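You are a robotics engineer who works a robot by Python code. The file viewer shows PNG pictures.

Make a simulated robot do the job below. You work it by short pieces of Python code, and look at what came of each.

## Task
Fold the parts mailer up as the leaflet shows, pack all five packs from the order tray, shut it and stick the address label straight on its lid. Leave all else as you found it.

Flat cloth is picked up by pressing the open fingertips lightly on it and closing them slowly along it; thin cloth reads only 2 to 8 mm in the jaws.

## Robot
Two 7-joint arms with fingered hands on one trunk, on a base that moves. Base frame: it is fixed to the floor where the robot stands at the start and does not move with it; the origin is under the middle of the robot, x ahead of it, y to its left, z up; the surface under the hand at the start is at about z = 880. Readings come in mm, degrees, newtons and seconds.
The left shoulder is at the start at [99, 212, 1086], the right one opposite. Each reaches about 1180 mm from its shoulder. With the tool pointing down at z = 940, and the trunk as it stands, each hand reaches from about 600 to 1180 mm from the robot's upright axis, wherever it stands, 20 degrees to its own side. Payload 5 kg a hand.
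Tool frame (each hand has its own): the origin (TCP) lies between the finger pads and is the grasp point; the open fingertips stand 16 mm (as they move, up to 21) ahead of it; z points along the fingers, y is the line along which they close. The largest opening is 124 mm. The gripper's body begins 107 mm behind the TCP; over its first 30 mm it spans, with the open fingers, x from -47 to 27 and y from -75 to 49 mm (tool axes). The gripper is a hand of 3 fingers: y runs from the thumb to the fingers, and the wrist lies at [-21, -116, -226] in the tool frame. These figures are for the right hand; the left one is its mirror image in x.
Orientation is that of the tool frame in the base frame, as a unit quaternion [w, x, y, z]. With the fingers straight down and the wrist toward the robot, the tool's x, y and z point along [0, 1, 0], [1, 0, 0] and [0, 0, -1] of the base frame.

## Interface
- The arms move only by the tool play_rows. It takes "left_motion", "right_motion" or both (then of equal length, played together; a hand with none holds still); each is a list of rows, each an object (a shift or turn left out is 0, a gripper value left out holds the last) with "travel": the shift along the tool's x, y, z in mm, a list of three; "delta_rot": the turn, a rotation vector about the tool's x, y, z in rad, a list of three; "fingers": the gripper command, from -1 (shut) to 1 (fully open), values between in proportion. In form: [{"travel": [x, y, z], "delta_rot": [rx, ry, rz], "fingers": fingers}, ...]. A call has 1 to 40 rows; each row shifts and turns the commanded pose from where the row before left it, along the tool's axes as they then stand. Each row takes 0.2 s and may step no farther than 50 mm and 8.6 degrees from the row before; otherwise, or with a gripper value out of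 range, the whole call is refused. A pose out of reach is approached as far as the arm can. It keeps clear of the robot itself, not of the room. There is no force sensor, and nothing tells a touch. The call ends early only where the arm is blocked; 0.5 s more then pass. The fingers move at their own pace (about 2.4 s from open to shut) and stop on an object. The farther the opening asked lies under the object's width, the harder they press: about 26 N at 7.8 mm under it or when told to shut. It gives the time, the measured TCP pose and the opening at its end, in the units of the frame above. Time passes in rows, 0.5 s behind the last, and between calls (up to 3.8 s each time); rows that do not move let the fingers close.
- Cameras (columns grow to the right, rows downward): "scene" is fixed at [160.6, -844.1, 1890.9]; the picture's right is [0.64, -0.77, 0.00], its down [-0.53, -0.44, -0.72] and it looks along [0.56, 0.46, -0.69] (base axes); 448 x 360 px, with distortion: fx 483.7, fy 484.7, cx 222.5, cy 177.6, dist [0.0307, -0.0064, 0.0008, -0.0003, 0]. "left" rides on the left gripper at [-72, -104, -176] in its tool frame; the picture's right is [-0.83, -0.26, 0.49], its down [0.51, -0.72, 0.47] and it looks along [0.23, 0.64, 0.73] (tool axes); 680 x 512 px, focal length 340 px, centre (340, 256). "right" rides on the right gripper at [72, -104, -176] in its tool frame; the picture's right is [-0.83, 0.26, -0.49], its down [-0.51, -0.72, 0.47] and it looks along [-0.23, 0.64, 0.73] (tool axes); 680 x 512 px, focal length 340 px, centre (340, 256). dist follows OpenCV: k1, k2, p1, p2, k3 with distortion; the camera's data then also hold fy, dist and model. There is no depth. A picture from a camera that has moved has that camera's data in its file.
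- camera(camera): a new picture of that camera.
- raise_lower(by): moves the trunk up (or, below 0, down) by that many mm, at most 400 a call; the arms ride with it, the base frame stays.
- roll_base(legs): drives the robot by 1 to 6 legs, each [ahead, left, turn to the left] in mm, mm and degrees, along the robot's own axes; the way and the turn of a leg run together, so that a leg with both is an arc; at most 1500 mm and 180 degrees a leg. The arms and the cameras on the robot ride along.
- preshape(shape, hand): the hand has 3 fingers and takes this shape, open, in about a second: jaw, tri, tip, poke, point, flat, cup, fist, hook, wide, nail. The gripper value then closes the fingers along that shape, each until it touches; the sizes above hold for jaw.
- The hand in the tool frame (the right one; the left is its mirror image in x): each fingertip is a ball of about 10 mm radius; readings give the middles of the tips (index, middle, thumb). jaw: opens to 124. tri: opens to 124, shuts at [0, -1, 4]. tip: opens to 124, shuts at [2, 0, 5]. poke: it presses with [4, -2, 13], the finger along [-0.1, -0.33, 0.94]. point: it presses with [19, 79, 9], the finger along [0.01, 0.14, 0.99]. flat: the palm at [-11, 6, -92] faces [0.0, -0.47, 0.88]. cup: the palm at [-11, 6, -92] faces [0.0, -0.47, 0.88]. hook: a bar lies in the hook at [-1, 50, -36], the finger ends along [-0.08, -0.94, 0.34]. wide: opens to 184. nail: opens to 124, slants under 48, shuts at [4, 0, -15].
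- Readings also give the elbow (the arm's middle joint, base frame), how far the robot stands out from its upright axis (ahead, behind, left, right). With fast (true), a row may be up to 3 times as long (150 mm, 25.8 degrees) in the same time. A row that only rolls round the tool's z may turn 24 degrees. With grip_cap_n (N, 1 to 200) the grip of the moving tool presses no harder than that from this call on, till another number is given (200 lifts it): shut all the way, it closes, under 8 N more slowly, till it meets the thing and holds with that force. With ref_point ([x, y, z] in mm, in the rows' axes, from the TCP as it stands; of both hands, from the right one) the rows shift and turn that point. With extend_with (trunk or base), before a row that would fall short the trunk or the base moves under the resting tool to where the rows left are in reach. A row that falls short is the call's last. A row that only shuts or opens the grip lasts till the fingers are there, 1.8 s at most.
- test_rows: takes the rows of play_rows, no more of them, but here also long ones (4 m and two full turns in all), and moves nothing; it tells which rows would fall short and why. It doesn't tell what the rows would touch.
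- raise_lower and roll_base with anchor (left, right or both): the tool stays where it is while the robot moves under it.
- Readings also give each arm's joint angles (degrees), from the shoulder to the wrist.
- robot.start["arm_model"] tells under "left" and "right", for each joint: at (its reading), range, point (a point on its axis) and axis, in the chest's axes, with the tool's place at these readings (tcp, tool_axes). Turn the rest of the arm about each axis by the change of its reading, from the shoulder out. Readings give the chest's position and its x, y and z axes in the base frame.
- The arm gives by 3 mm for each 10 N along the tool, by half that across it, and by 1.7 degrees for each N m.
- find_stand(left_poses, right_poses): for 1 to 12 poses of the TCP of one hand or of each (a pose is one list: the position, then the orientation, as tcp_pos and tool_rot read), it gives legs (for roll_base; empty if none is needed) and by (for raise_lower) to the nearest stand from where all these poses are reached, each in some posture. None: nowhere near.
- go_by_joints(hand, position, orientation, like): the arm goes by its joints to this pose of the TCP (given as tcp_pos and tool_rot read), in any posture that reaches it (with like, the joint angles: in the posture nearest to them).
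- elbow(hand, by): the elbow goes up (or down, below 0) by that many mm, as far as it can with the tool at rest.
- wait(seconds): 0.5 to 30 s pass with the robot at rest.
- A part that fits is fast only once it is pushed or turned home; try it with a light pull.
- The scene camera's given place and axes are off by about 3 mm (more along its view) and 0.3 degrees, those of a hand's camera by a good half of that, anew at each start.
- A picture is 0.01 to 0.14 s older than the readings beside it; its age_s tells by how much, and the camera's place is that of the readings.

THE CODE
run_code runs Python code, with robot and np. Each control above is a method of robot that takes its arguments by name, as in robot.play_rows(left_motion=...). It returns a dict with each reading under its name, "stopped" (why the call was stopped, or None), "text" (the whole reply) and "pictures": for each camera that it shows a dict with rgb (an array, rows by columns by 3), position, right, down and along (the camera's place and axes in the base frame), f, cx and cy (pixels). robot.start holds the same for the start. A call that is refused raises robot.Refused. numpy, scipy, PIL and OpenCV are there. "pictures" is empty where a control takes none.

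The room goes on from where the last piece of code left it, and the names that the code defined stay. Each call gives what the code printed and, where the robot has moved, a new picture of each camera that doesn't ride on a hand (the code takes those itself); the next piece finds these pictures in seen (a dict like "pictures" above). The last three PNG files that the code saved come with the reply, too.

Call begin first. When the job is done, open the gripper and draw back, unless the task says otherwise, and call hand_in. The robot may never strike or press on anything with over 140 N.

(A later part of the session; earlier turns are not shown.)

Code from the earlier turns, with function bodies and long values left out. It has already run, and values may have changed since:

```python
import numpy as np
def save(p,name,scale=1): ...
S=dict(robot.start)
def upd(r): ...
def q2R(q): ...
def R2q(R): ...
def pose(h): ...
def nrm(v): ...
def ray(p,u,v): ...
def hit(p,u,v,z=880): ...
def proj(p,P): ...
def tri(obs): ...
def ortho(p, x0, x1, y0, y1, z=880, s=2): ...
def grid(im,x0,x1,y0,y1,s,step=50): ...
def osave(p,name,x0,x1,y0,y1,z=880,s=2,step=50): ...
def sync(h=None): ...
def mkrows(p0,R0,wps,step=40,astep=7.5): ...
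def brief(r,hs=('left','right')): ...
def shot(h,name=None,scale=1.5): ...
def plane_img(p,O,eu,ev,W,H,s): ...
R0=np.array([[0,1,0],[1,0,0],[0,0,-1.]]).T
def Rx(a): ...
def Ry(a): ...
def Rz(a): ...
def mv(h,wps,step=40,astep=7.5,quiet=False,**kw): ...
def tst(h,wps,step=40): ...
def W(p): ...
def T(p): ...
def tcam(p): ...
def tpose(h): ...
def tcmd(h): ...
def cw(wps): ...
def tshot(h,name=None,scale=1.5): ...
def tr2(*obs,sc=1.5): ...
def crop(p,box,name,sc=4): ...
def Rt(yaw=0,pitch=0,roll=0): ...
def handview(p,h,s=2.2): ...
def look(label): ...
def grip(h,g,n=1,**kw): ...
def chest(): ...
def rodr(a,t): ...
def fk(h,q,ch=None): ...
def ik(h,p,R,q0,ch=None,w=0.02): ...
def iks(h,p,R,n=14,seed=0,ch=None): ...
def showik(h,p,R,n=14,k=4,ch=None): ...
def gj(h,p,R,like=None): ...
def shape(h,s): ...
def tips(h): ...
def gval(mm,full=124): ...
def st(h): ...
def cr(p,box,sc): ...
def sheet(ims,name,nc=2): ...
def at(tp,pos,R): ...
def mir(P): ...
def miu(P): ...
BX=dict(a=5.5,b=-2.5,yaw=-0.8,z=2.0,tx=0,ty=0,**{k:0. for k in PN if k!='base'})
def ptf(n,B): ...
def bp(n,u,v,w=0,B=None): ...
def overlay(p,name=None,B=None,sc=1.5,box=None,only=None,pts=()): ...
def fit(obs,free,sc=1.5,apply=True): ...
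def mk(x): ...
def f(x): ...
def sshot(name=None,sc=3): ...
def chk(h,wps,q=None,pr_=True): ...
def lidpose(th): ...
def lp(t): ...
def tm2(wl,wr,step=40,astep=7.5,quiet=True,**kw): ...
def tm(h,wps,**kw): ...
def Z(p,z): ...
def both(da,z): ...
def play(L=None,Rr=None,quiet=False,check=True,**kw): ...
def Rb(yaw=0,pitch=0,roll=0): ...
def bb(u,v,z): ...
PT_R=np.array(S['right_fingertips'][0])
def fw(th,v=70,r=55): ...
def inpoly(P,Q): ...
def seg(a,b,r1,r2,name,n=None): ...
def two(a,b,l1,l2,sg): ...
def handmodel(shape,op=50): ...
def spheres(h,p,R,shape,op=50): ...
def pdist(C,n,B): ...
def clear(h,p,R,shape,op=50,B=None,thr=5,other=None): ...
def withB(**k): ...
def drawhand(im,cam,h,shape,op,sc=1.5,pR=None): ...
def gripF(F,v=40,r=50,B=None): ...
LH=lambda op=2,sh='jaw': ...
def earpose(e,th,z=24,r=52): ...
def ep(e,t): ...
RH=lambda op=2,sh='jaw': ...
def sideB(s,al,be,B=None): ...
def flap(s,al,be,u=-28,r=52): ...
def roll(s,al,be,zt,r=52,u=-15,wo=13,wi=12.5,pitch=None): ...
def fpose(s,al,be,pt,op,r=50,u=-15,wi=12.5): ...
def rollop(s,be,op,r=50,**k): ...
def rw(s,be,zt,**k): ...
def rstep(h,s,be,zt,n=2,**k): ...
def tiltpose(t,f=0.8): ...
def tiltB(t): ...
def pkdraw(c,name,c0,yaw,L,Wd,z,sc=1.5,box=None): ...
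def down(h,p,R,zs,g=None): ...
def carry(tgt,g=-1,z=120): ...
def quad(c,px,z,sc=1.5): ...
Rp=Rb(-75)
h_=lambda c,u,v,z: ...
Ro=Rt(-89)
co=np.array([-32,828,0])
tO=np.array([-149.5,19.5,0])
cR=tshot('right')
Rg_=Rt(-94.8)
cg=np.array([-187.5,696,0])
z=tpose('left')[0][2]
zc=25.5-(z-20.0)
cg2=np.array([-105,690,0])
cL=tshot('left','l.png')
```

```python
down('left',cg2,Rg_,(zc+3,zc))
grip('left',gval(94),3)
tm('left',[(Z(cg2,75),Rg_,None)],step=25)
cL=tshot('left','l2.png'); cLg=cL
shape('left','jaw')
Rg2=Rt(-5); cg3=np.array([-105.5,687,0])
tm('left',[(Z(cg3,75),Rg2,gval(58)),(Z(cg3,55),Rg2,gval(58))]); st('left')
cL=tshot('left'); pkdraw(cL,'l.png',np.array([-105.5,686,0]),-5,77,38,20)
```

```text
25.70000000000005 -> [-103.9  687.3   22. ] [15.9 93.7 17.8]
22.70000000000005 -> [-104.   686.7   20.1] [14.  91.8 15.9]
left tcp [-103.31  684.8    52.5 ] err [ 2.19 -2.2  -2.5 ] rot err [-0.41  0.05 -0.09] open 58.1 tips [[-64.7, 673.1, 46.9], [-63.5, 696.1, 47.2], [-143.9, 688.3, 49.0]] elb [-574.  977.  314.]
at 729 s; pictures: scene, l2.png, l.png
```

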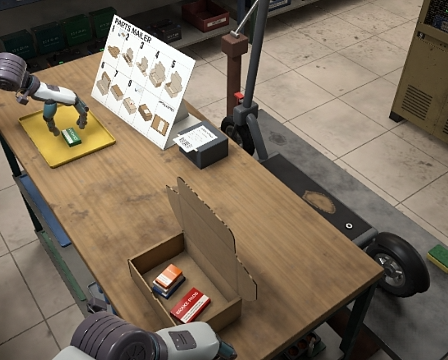

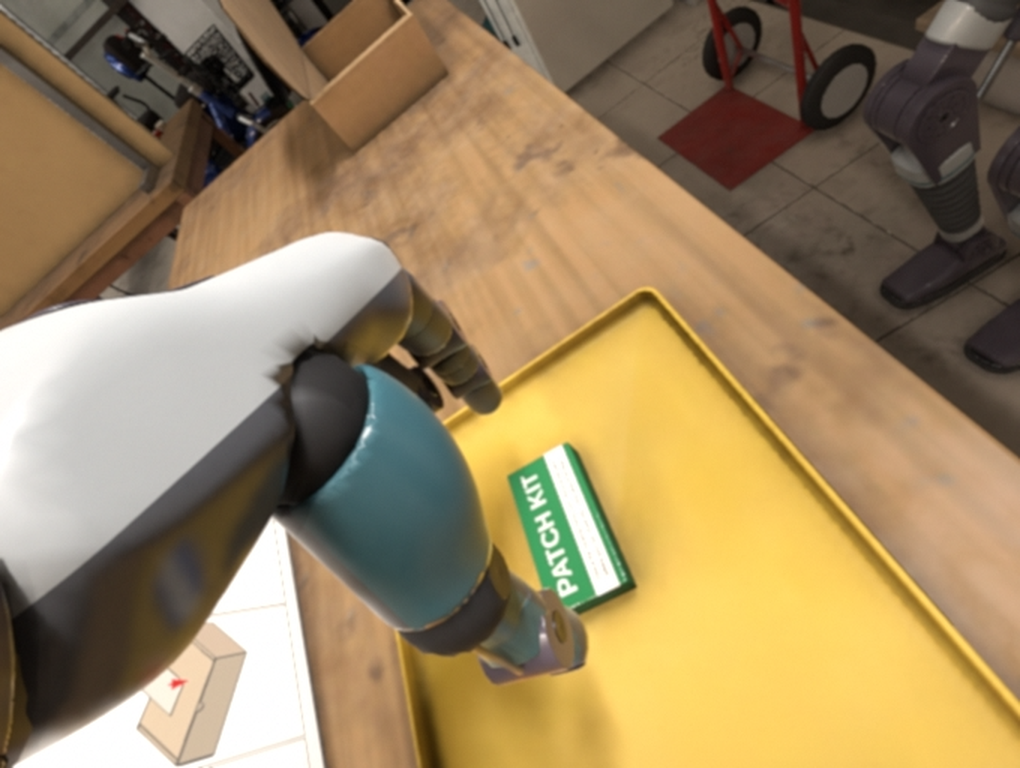

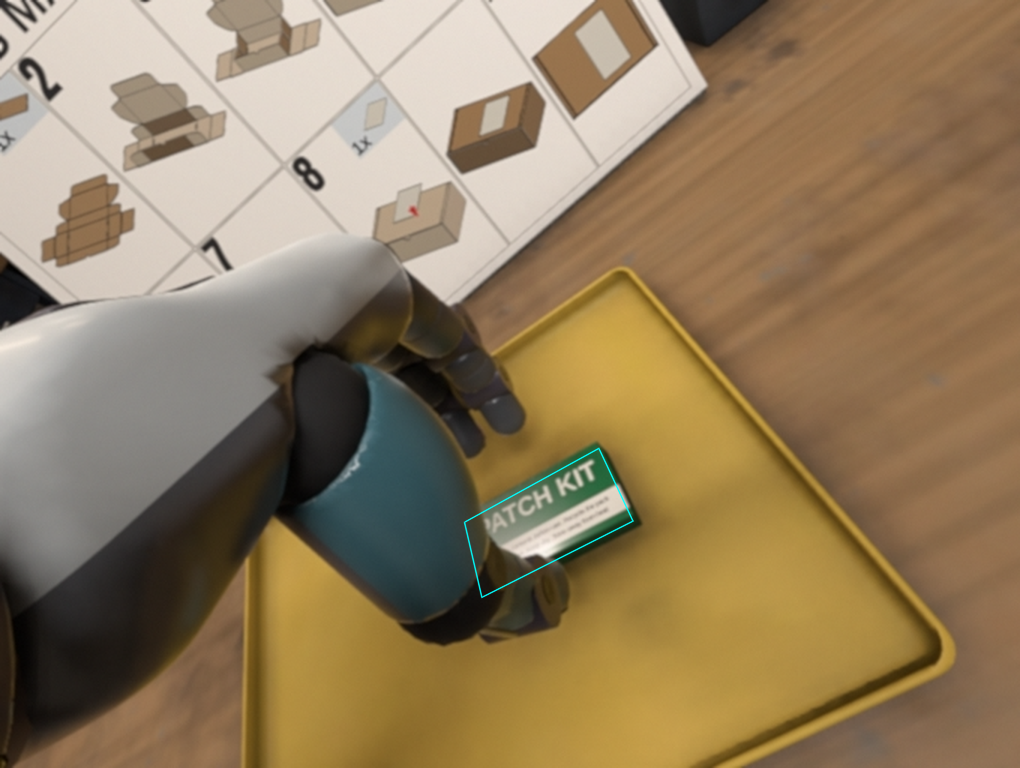

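```python
cg3=np.array([-106,686,0])
down('left',cg3,Rg2,(30,25))
z=tpose('left')[0][2]; zc=25-(z-20.0); down('left',cg3,Rg2,(zc,))
grip('left',-1,3,grip_cap_n=14); st('left')
tm('left',[(Z(cg3,50),Rg2,-1)],step=10)
tG=np.array([-145,-64.5,0])
n,C,r=spheres('left',Z(tG,37),Rp,'jaw',48)
Q=(C-np.array([-151.5,18,0]))@Rz(-75); d=np.linalg.norm(np.maximum(np.abs(Q-[0,0,25])-[23,34,25],0),axis=1)-r; print(n[d.argmin()],d.min(),clear('left',Z(tG,37),Rp,'jaw',48,thr=10))
if S['left_opening']>28:
    carry(tG,z=125); st('left')
cL=tshot('left'); overlay(cL,'l.png',only=['F','B'])
```

```text
30 -> [-105.3  682.5   25.3] [19.8 20.1 21.8]
25 -> [-104.6  683.4   22.7] [17.2 17.5 19.2]
22.299999999999958 -> [-105.5  683.6   19.3] [13.9 14.2 15.6]
left tcp [-105.27  683.1    19.8 ] err [ 0.73 -2.9  -2.5 ] rot err [-0.31 -0.19 -0.25] open 34.1 tips [[-80.1, 672.1, 13.7], [-79.1, 696.5, 15.4], [-138.4, 686.3, 15.6]] elb [-573.  979.  301.]
t3 6.267697429232246 
left tcp [-162.13  -68.74  120.  ] err [-3.13 -4.24 -5.  ] rot err [-0.22 -0.05 -0.11] open 33.8 tips [[-165.6, -93.9, 115.0], [-142.0, -88.7, 115.3], [-169.2, -38.0, 116.8]] elb [-295.  475.  325.]
at 740 s; pictures: scene, l.png
```

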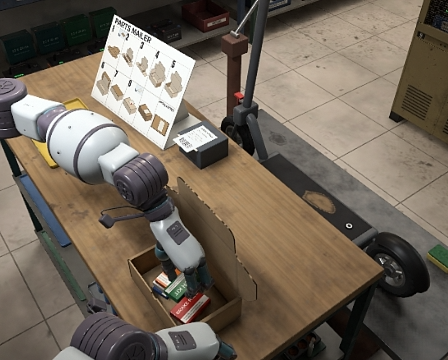

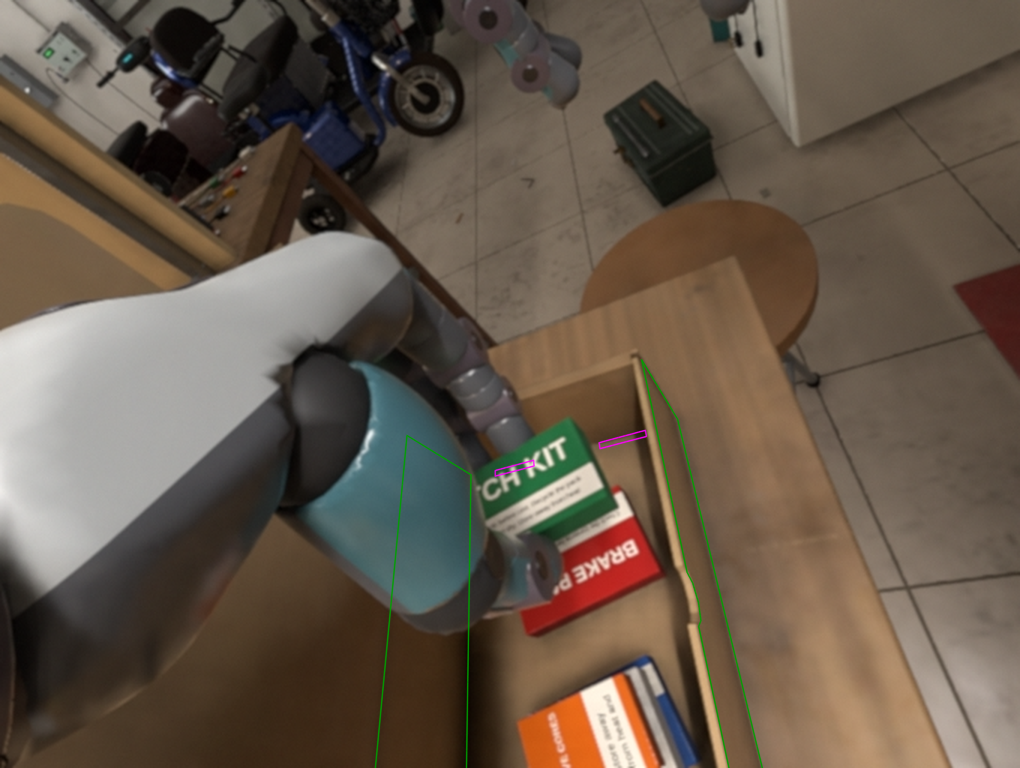

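```python
tG=np.array([-144,-62.5,0])
tm('left',[(Z(tG+[-3,0,0],80),Rp,-1)],step=25)
down('left',tG,Rp,(50,44,41,39))
grip('left',gval(47),3); st('left')
tm('left',[(Z(tG+[-3,0,0],80),Rp,None),(Z(tG+[-14,0,0],125),Rp,None),(np.array([-200,130,150.]),Rt(-55),None)],step=25)
cL=tshot('left'); overlay(cL,'l.png',only=['F','B'])
cR=tshot('right'); overlay(cR,'r.png',only=['F','B'])
sshot('s.png')
```

```text
50 -> [-146.   -64.    45.8] [40.8 41.  42.6]
44 -> [-147.   -66.1   38.3] [33.3 33.5 35.1]
41 -> [-146.6  -64.4   37.1] [32.  32.3 33.9]
39 -> [-146.1  -64.1   35. ] [29.9 30.2 31.8]
left tcp [-146.09  -64.03   35.2 ] err [-2.09 -1.53 -3.8 ] rot err [-0.11 -0.03 -0.11] open 45.8 tips [[-147.1, -98.5, 30.1], [-123.7, -93.2, 29.6], [-154.9, -30.6, 31.1]] elb [-302.  473.  280.]
at 749 s; pictures: scene, l.png, r.png, s.png
```

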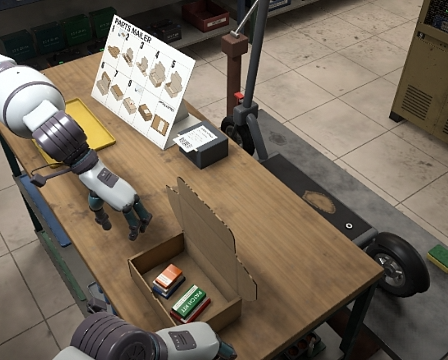

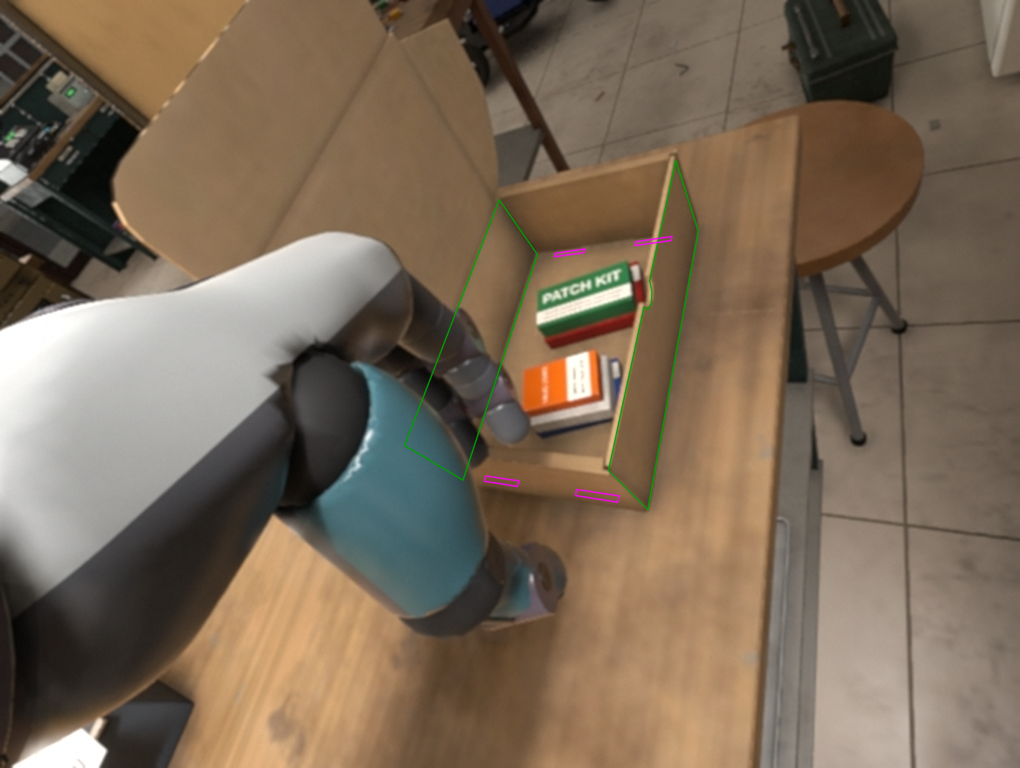

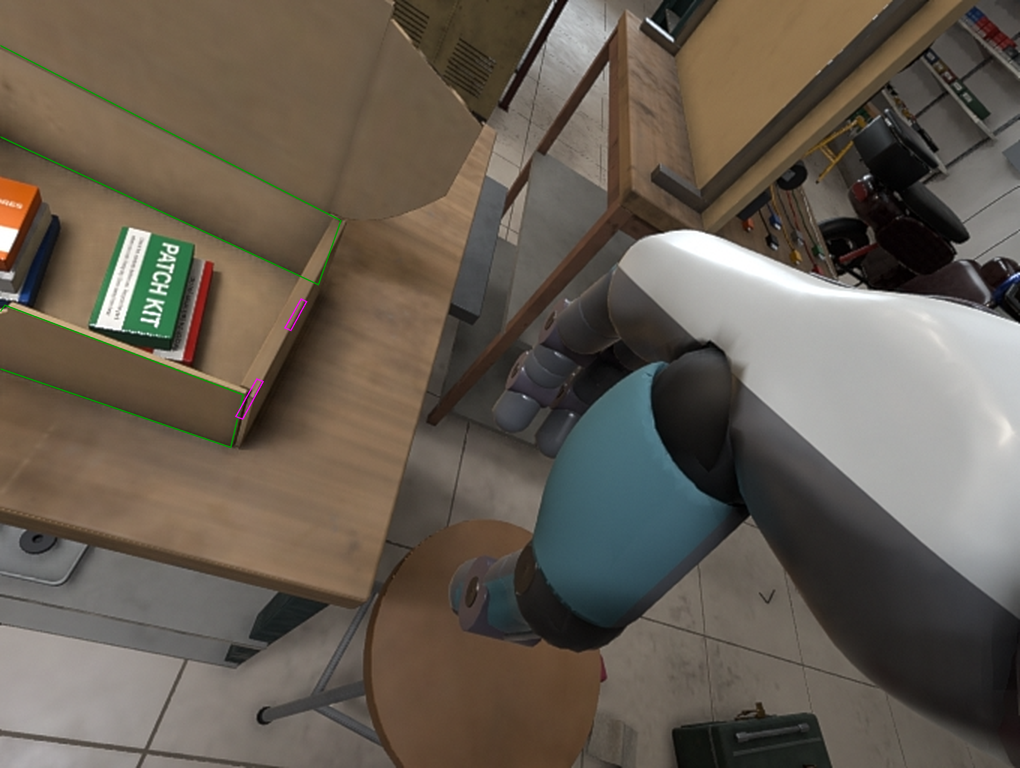

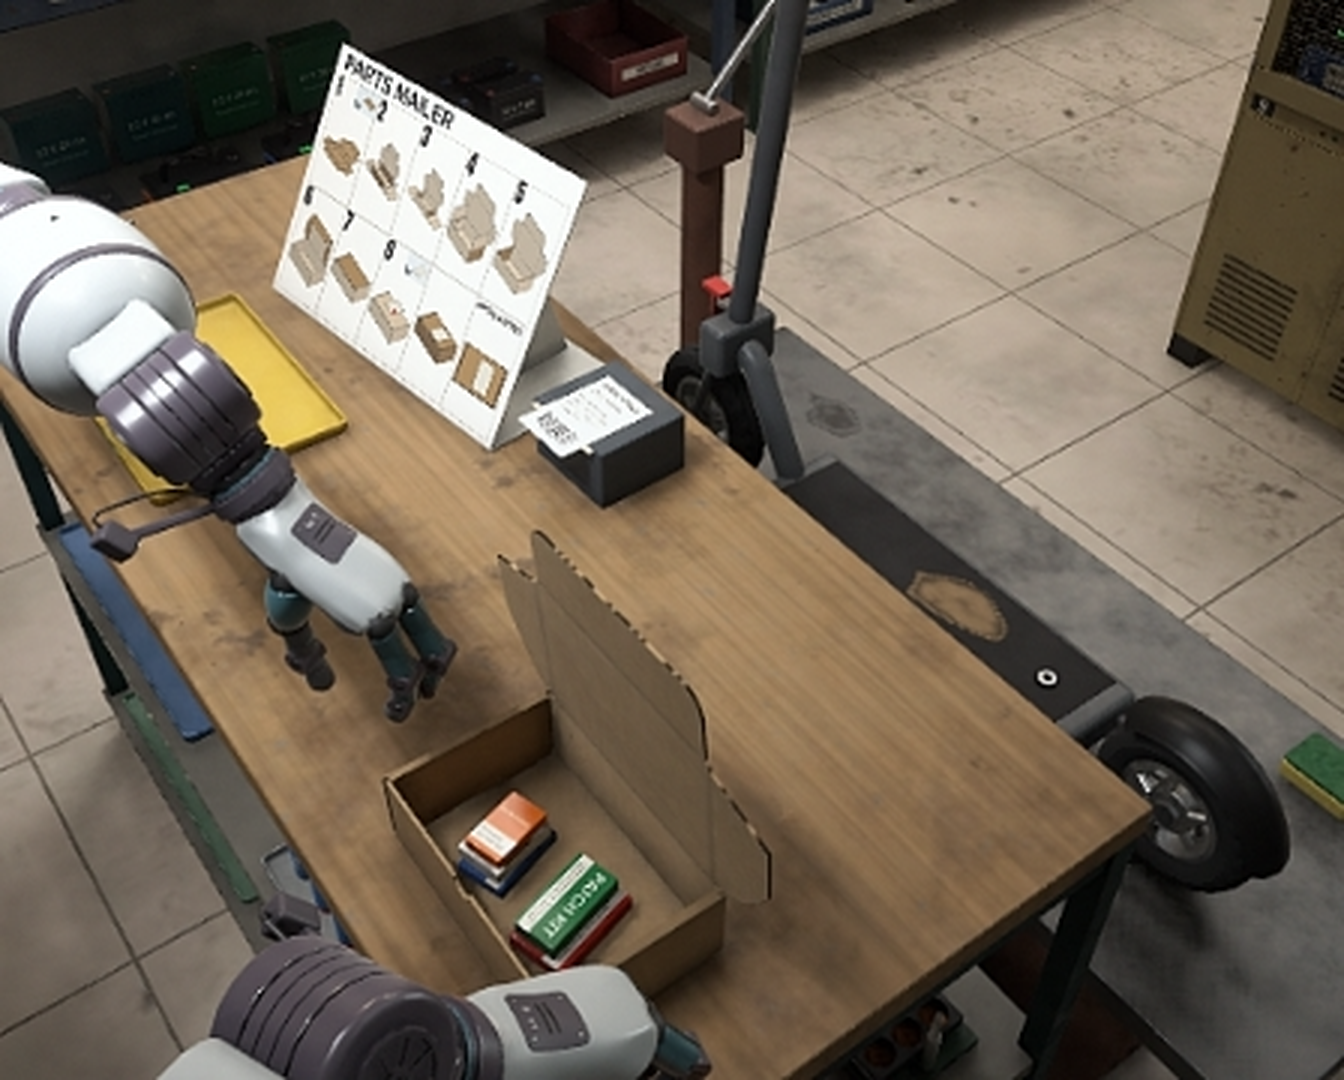

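```python
tm('left',[(np.array([-220,520,170.]),Rt(-15,10),gval(60))]); tm('right',[(np.array([-290,-20,170.]),Rt(0,10),None),(np.array([-230,130,170.]),Rt(15,10),gval(60))])
st('left'); st('right')
cLd=tshot('left','l2.png')
x,y,hd=S['robot x, y, heading']; c=T(np.array([x,y,880])); print(c,hd)
r=upd(robot.roll_base(legs=[[-15,-27-c[1],-13.3-1.0-hd]])); print(r['stopped']); sync('left'); sync('right'); st('left'); st('right')
x,y,hd=S['robot x, y, heading']; print(T(np.array([x,y,880])),hd, T(np.array(S['chest position'])))
cR=tshot('right'); overlay(cR,'r.png'); cL=tshot('left'); overlay(cL,'l.png')
```

```text
left tcp [-219.39  519.46  165.8 ] err [ 0.61 -0.54 -4.2 ] rot err [-0.2   0.04 -0.4 ] open 56.8 tips [[-184.6, 499.7, 167.9], [-178.0, 524.0, 167.8], [-257.8, 529.2, 154.6]] elb [-563.  976.  353.]
right tcp [-228.99  130.62  171.3 ] err [1.01 0.62 1.3 ] rot err [-0.03  0.27 -0.23] open 58.0 tips [[-192.1, 150.0, 173.3], [-187.0, 124.7, 173.1], [-266.3, 119.8, 161.0]] elb [-574. -314.  276.]
[-845.27  329.48    0.  ] -13.8
None
left tcp [-239.38  171.94  164.8 ] err [0. 0. 0.] rot err [0. 0. 0.] open 56.8 tips [[-204.7, 152.1, 166.9], [-197.9, 176.3, 166.8], [-277.8, 181.8, 153.6]] elb [-579.  627.  351.]
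right tcp [-247.33 -218.66  170.1 ] err [0. 0. 0.] rot err [0. 0. 0.] open 58.0 tips [[-210.3, -199.5, 172.3], [-205.4, -224.8, 172.1], [-284.6, -229.4, 159.6]] elb [-593. -656.  273.]
[-860.37  -13.08    0.  ] -13.9 [-804.77  -14.84  359.8 ]
at 758 s; pictures: scene, l2.png, r.png, l.png
```

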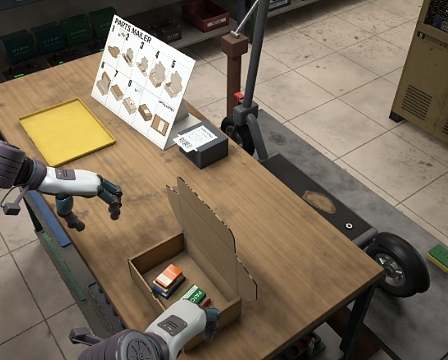

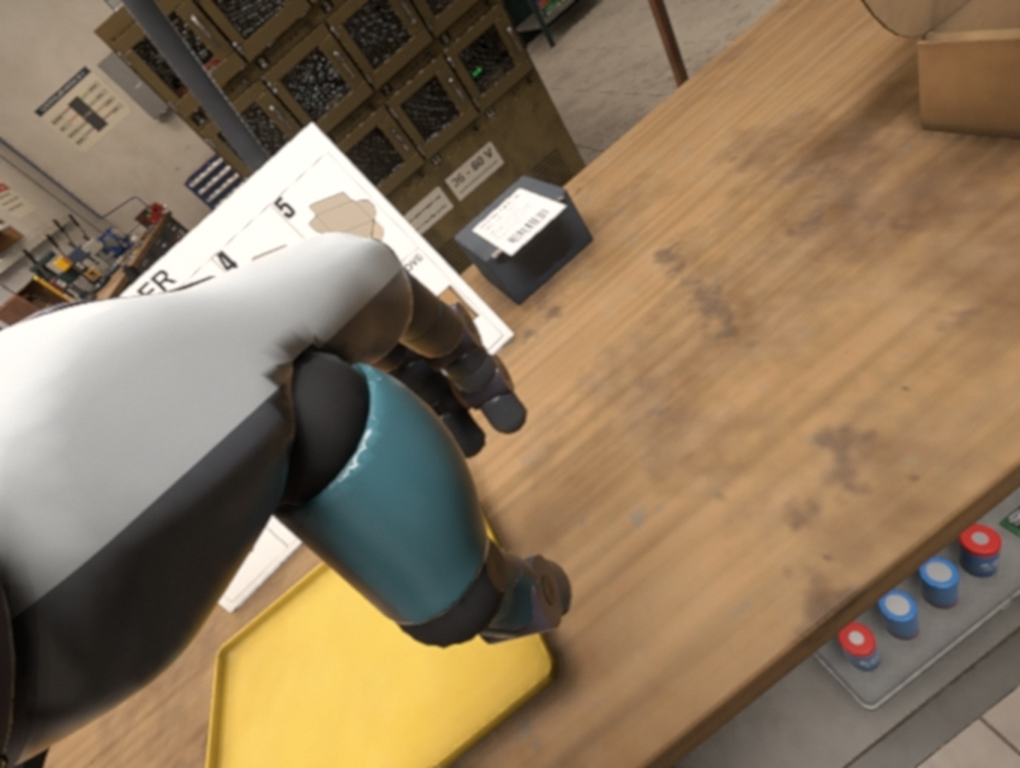

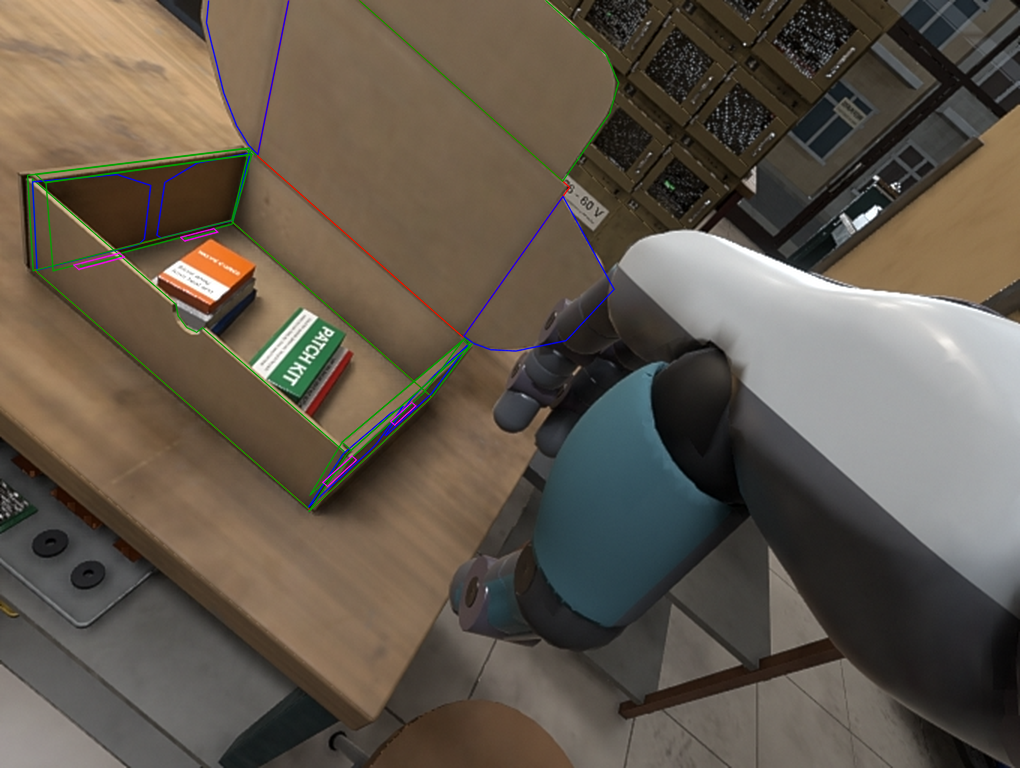

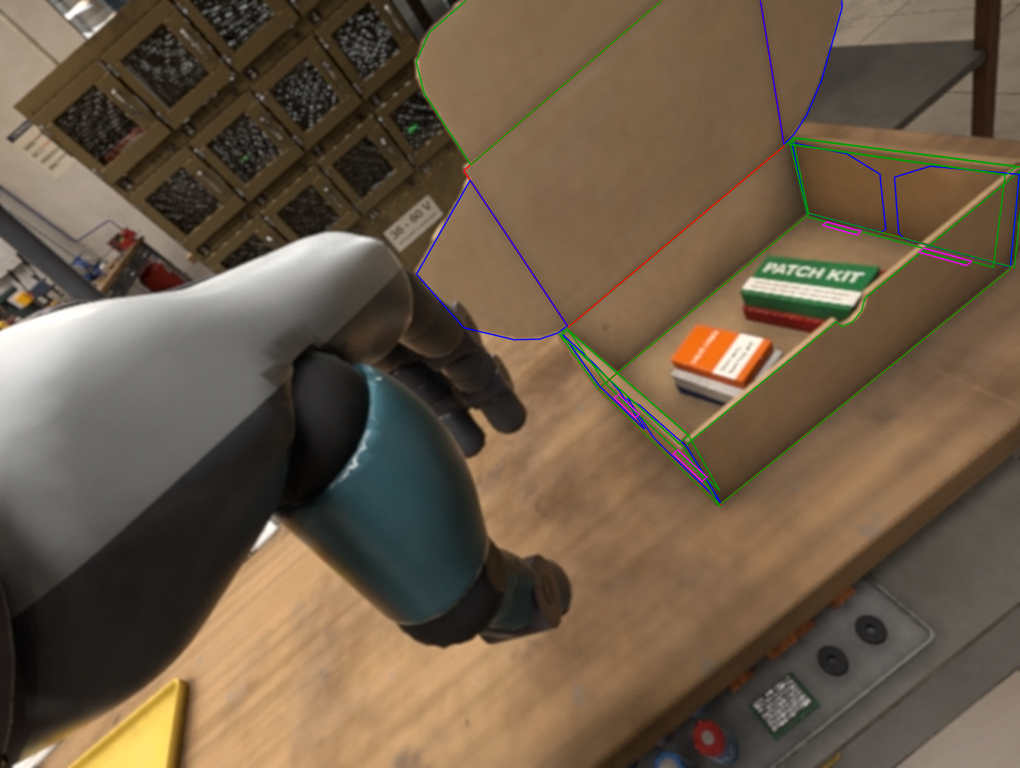

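```python
print(PT_R)
def lidgrip(v,lid=None,s=133):
    B=dict(BX); 
    if lid is not None: B['lid']=lid
    lean=B['B']+B['lid']-90
    R=Rb(0,lean*-1*0+0); R=Rz(B['yaw'])@Ry(-lean)@R0
    return at([0,0,3.5],bp('lid',150.5+s,v,0,B),R),R
def wingB(s,phi,lid=0.0):
    B=dict(BX); B['lid']=lid; B['wL' if s>0 else 'wR']=phi; return B
def wingpose(s,phi,w=47,sv=98,lid=0.0,off=12,pt=45):
    B=wingB(s,phi,lid); yaw=np.interp(phi,[0,60,145],[92,85,60]); R=Rb(-s*yaw,pt)
    return at(np.array(PT_R)*[-s,1,1],bp('wL' if s>0 else 'wR',150.5+sv,s*(110+w),-off,B),R),R
ph,Rh=lidgrip(-15); print(ph,Rh[:,2],clear('left',ph,Rh,'jaw',2,thr=8),'|',clear('left',ph,Rh,'jaw',40,thr=8))
ph0,Rh0=lidgrip(-15,0)
for phi in (0,30,60,90,120,146):
    p,R=wingpose(-1,phi); print(phi,np.round(p),clear('right',p,R,'point',B=wingB(-1,phi),thr=10,other=('left',ph0,Rh0,'jaw',2)))
print(tst('left',cw([(np.array([-200,150,340.]),Rt(0,5)),(ph+[0,0,115],Rh),(ph,Rh)]))['text'][:100])
p0,R0_=wingpose(-1,0)
print(tst('right',cw([(np.array([-200,-330,170.]),R0_),(p0+[15,-70,20],R0_),(p0+[15,0,0],R0_)]+[wingpose(-1,a) for a in (0,30,60,90,120,146)]))['text'][:100])
```

```text
[18.3 83.6 -3.1]
[-69.84 -44.21 211.17] [ 0.07 -0.   -1.  ] i3-lid:4 iT-lid:-2 m3-lid:4 mT-lid:-2 t3-lid:5 tT-lid:2 i3-tuck:6 m3-tuck:6 t3-tuck:7 | 
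0 [ -33. -243.  112.] i2-wR:1 i3-wR:-0 iT-wR:-1
30 [ -61. -244.  112.] i2-wR:9 i3-wR:4 iT-wR:-1
60 [ -86. -231.  112.] i3-wR:8 iT-wR:-1
90 [-107. -210.  112.] i3-wR:9 iT-wR:-1
120 [-115. -185.  112.] i3-wR:9 iT-wR:-0
146 [-112. -164.  112.] i3-wR:8 iT-wR:-0
every row is in reach
left fingertips at the last pose, as now bent (base frame): [[704.0, -418.0, 1090.0], [710.0, -394.0, 1090.0], [629.0, -389.0, 1085.0]]
every row is in reach
left fingertips at the last pose, as now bent (base frame): [[704.0, -418.0, 1
every row is in reach
right fingertips at the last pose, as now bent (base frame): [[614.0, -475.0, 1017.0], [631.0, -493.0, 1016.0], [580.0, -523.0, 962.0]]
every row is in reach
right fingertips at the last pose, as now bent (base frame): [[614.0, -475.0,
at 758 s; pictures: scene
```

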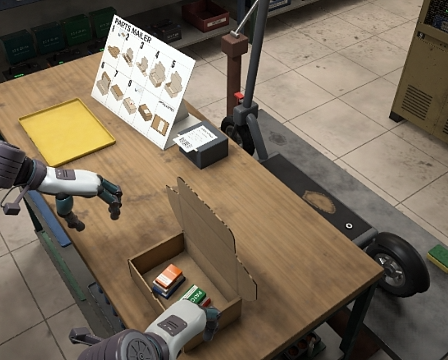

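```python
def wingpose(s,phi,w=47,sv=98,lid=0.0,off=12,pt=45):
    B=wingB(s,phi,lid); yaw=np.interp(phi,[0,60,145],[98,85,60]); R=Rb(-s*yaw,pt)
    return at(np.array(PT_R)*[-s,1,1],bp('wL' if s>0 else 'wR',150.5+sv,s*(110+w),-off,B),R),R
tm('left',[(np.array([-200,150,340.]),Rt(0,5),gval(44)),(ph+[-6,0,118],Rh,gval(44))]); st('left')
cL=tshot('left'); overlay(cL,'l2.png',only=['tuck','lid','wR'])
tm('left',[(ph+[-2,0,50],Rh,None),(ph,Rh,None)],step=20); st('left'); print(np.round(S['left_joint angles']))
cR=tshot('right'); overlay(cR,'r.png',only=['tuck','lid','wR','F'])
```

```text
left tcp [-72.05 -46.01 329.3 ] err [ 3.79 -1.79  0.13] rot err [0.18 0.06 0.14] open 43.6 tips [[-41.2, -55.4, 326.7], [-39.6, -31.4, 326.5], [-105.1, -45.1, 324.1]] elb [-356.  382.  462.]
left tcp [-68.27 -48.09 213.9 ] err [ 1.58 -3.88  2.73] rot err [ 0.19 -0.1   0.14] open 43.6 tips [[-37.4, -57.5, 211.4], [-35.8, -33.5, 211.2], [-101.3, -47.2, 208.6]] elb [-349.  394.  413.]
[126.  29. -90. 103.  58. -81.  76.]
at 764 s; pictures: scene, l2.png, r.png
```

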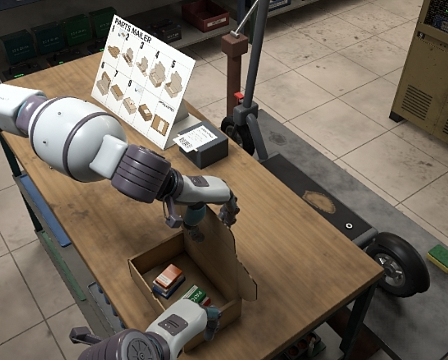

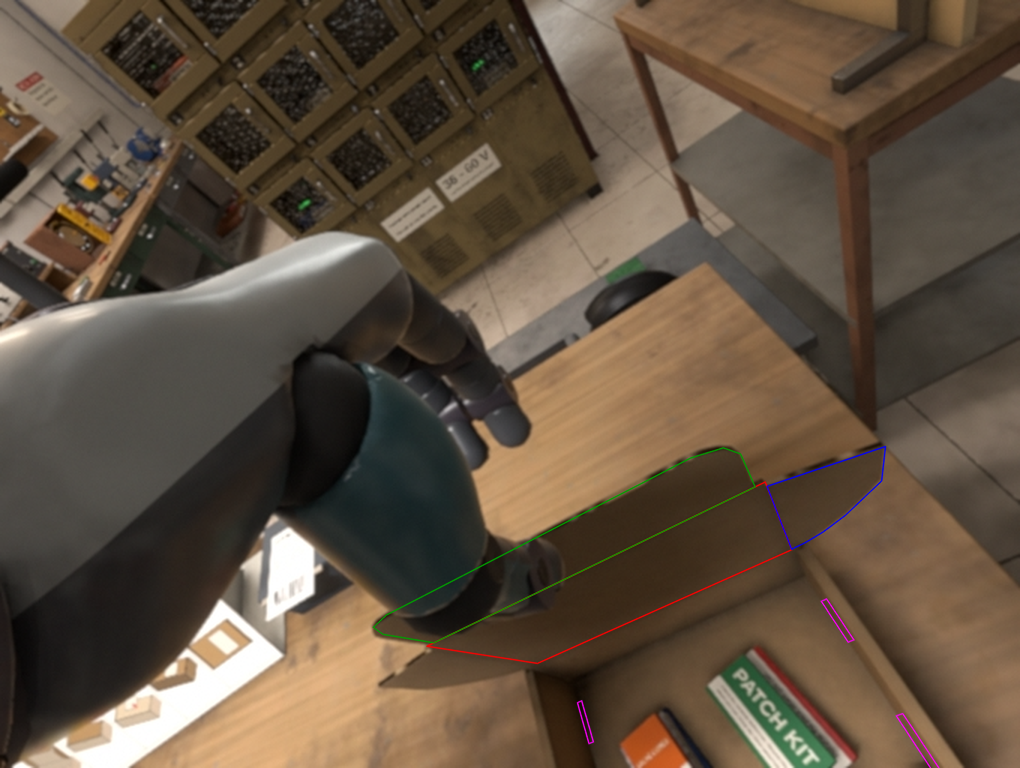

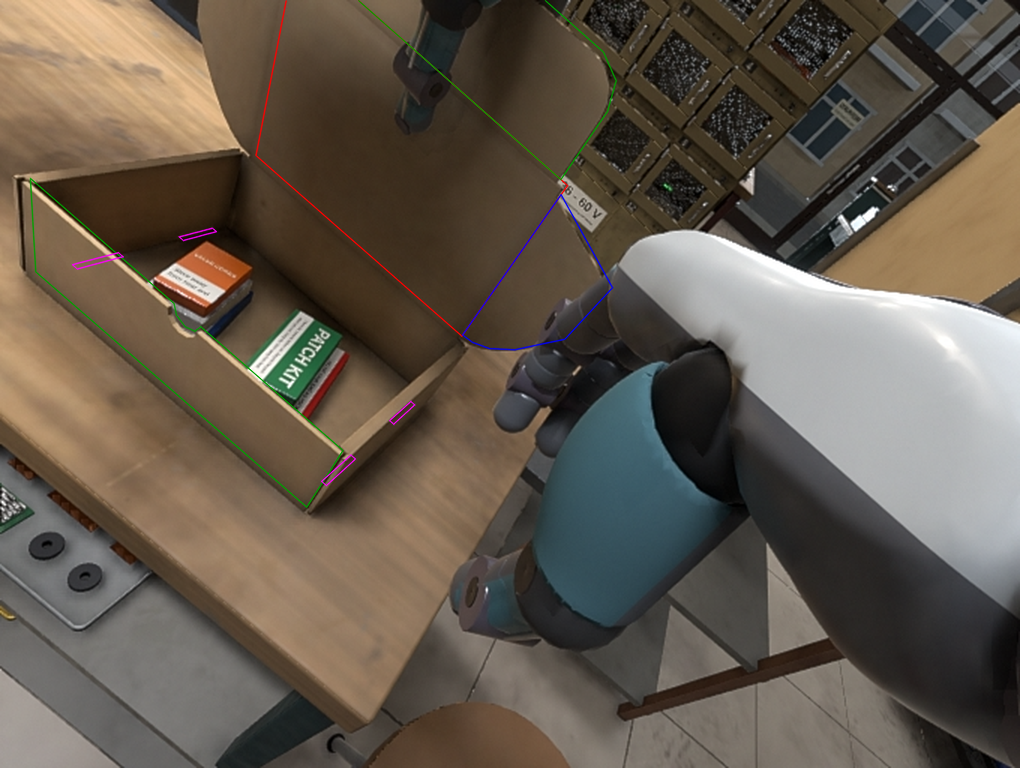

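```python
grip('left',-1,3,grip_cap_n=26); st('left')
ph0,Rh0=lidgrip(-15,0); Rh0=Rh
tm('left',[(ph0+[0,0,-2],Rh,-1,2),(ph0+[0,0,-4.5],Rh,-1,2)],step=5); st('left')
p0,R0_=wingpose(-1,0)
tm('right',[(np.array([-215,-340,150.]),R0_,None)]); shape('right','point')
tm('right',[(p0+[20,-70,20],R0_),(p0+[14,0,0],R0_)],step=30); st('right'); print(np.round(S['right_joint angles']))
cR=tshot('right'); overlay(cR,'r.png',B=wingB(-1,0),only=['tuck','lid','wR','F'])
cL=tshot('left'); overlay(cL,'l.png',B=wingB(-1,0),only=['tuck','lid','wR','sR'])
```

```text
left tcp [-68.3  -47.08 211.7 ] err [ 1.54 -2.86  0.53] rot err [ 0.26 -0.01  0.31] open 0.0 tips [[-64.6, -59.6, 207.7], [-62.0, -31.9, 208.0], [-79.8, -48.0, 207.3]] elb [-354.  389.  410.]
left tcp [-58.78 -47.8  211.2 ] err [ 0.63 -3.32  4.21] rot err [ 0.26 -0.01  0.15] open 0.0 tips [[-53.6, -56.2, 207.5], [-52.1, -31.0, 207.0], [-71.8, -48.0, 207.5]] elb [-350.  386.  405.]
right tcp [ -12.55 -240.74  110.8 ] err [ 0.13  0.46 -0.8 ] rot err [ 0.28 -0.08 -0.11] open 0.0 tips [[-37.4, -188.1, 166.3], [7.5, -293.8, 153.5], [-35.9, -241.4, 160.2]] elb [-406. -465.  196.]
[ 93.  33. -50.  44. 140. -94. -89.]
at 776 s; pictures: scene, r.png, l.png
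```

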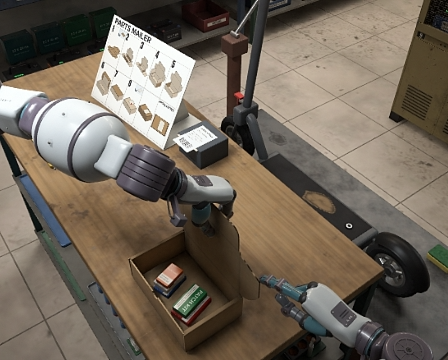

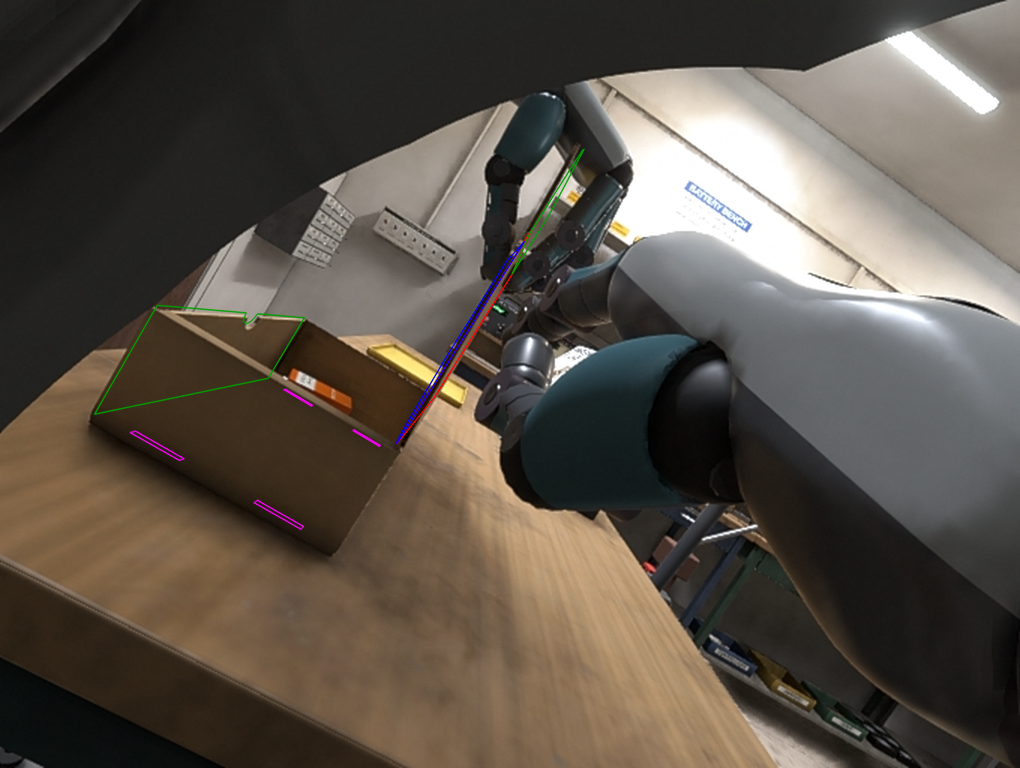

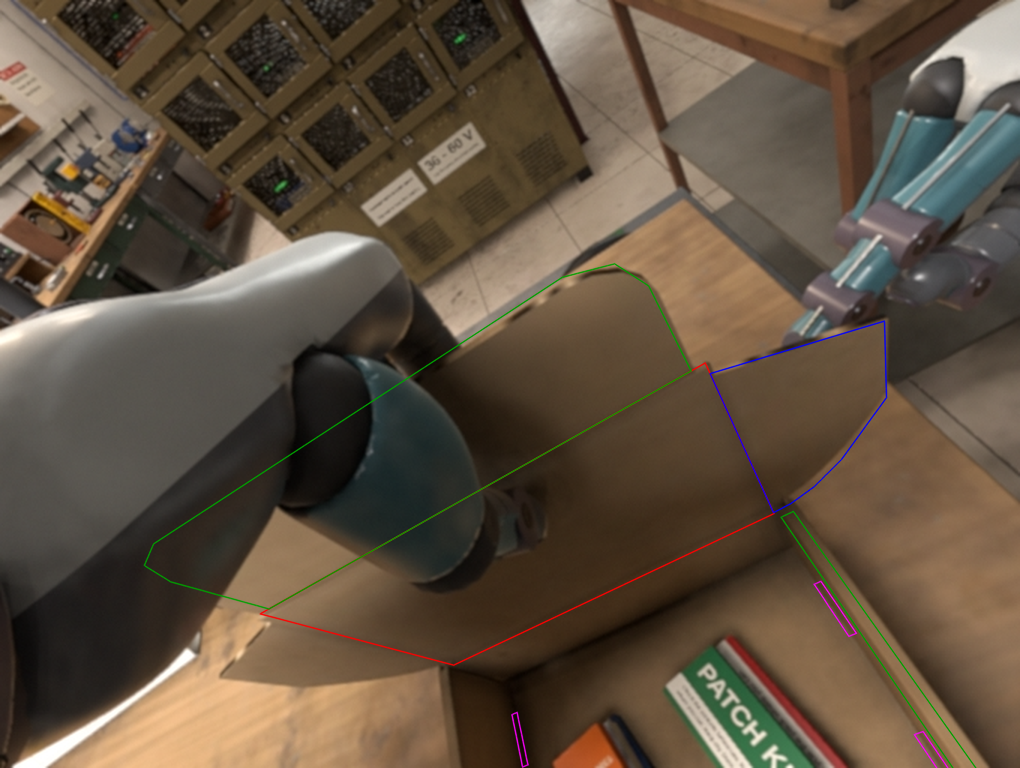

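```python
tm('right',[wingpose(-1,a,sv=102) for a in (0,12,25,38,50,62,75)],step=8); st('right'); st('left')
cL=tshot('left'); overlay(cL,'l.png',B=wingB(-1,75),only=['tuck','lid','wR','sR'])
cR=tshot('right'); overlay(cR,'r.png',B=wingB(-1,75),only=['tuck','lid','wR','F'])
```

```text
right tcp [ -97.79 -222.26  115.6 ] err [-0.03 -0.8  -0.4 ] rot err [ 0.25 -0.12 -0.25] open 0.0 tips [[-105.6, -164.6, 171.1], [-94.6, -278.9, 158.3], [-120.2, -215.8, 165.0]] elb [-545. -591.  160.]
left tcp [-59.51 -47.77 210.8 ] err [-0.09 -3.29  3.81] rot err [ 0.03 -0.12  0.05] open 0.0 tips [[-54.1, -54.2, 206.8], [-53.8, -32.9, 205.7], [-71.2, -47.7, 207.2]] elb [-349.  389.  407.]
at 779 s; pictures: scene, l.png, r.png
```

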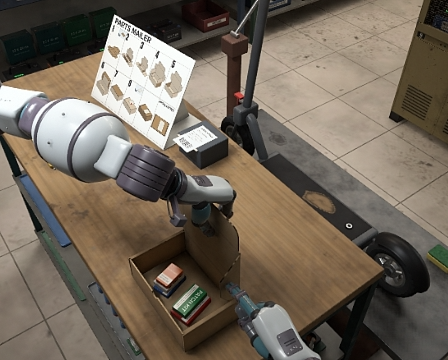

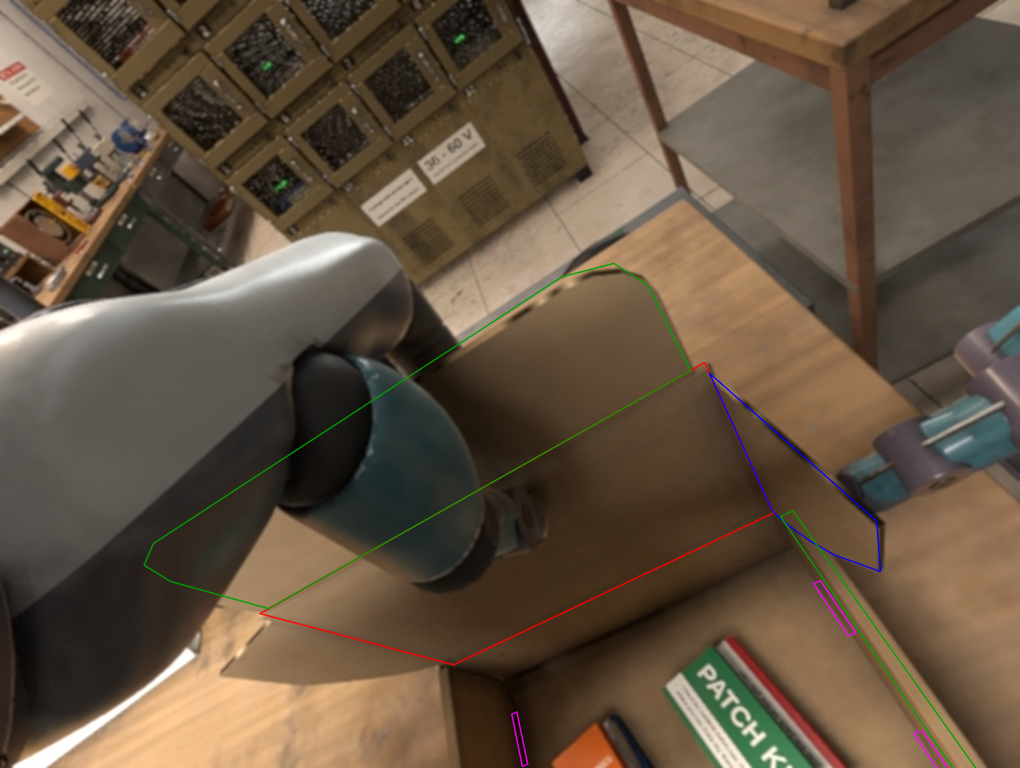

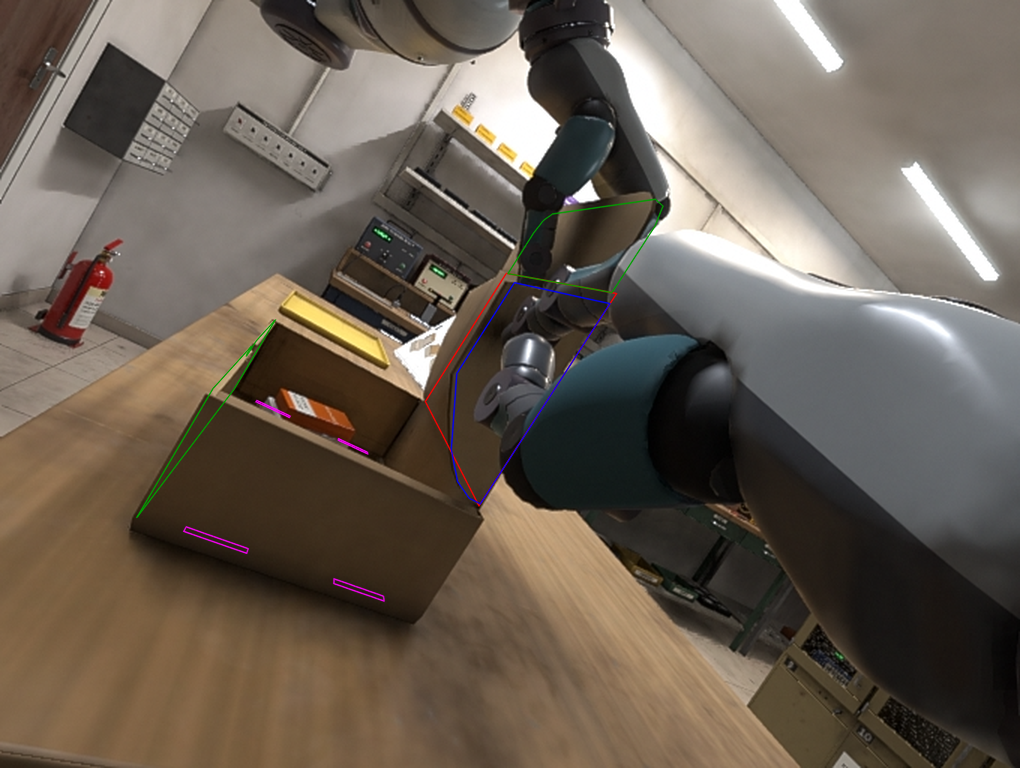

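```python
tm('right',[wingpose(-1,a,sv=102) for a in (87,100,112,124,135,144)],step=8); st('right'); st('left')
cL=tshot('left'); overlay(cL,'l2.png',B=wingB(-1,144),only=['tuck','lid','wR','sR']); cLmax=cL
tm('right',[wingpose(-1,a,sv=102) for a in (130,115,100,88,76)],step=12); st('right')
cL=tshot('left'); overlay(cL,'l.png',B=wingB(-1,92),only=['tuck','lid','wR','sR'])
```

```text
right tcp [-113.5  -166.68  117.1 ] err [-1.07 -0.98  1.14] rot err [ 0.4  -0.37  0.09] open 0.0 tips [[-102.0, -110.6, 170.5], [-130.0, -221.2, 159.5], [-132.6, -153.2, 166.5]] elb [-593. -627.  177.]
left tcp [-57.94 -46.58 209.8 ] err [ 1.47 -2.1   2.81] rot err [ 0.03 -0.12  0.05] open 0.0 tips [[-52.5, -53.0, 205.8], [-52.2, -31.7, 204.7], [-69.6, -46.5, 206.2]] elb [-349.  388.  408.]
right tcp [ -97.88 -219.3   114.6 ] err [ 0.58  1.45 -1.4 ] rot err [0.51 0.13 0.03] open 119.1 tips [[-105.7, -162.4, 170.1], [-94.5, -276.2, 157.0], [-120.1, -213.1, 164.1]] elb [-548. -591.  153.]
at 784 s; pictures: scene, l2.png, l.png
```

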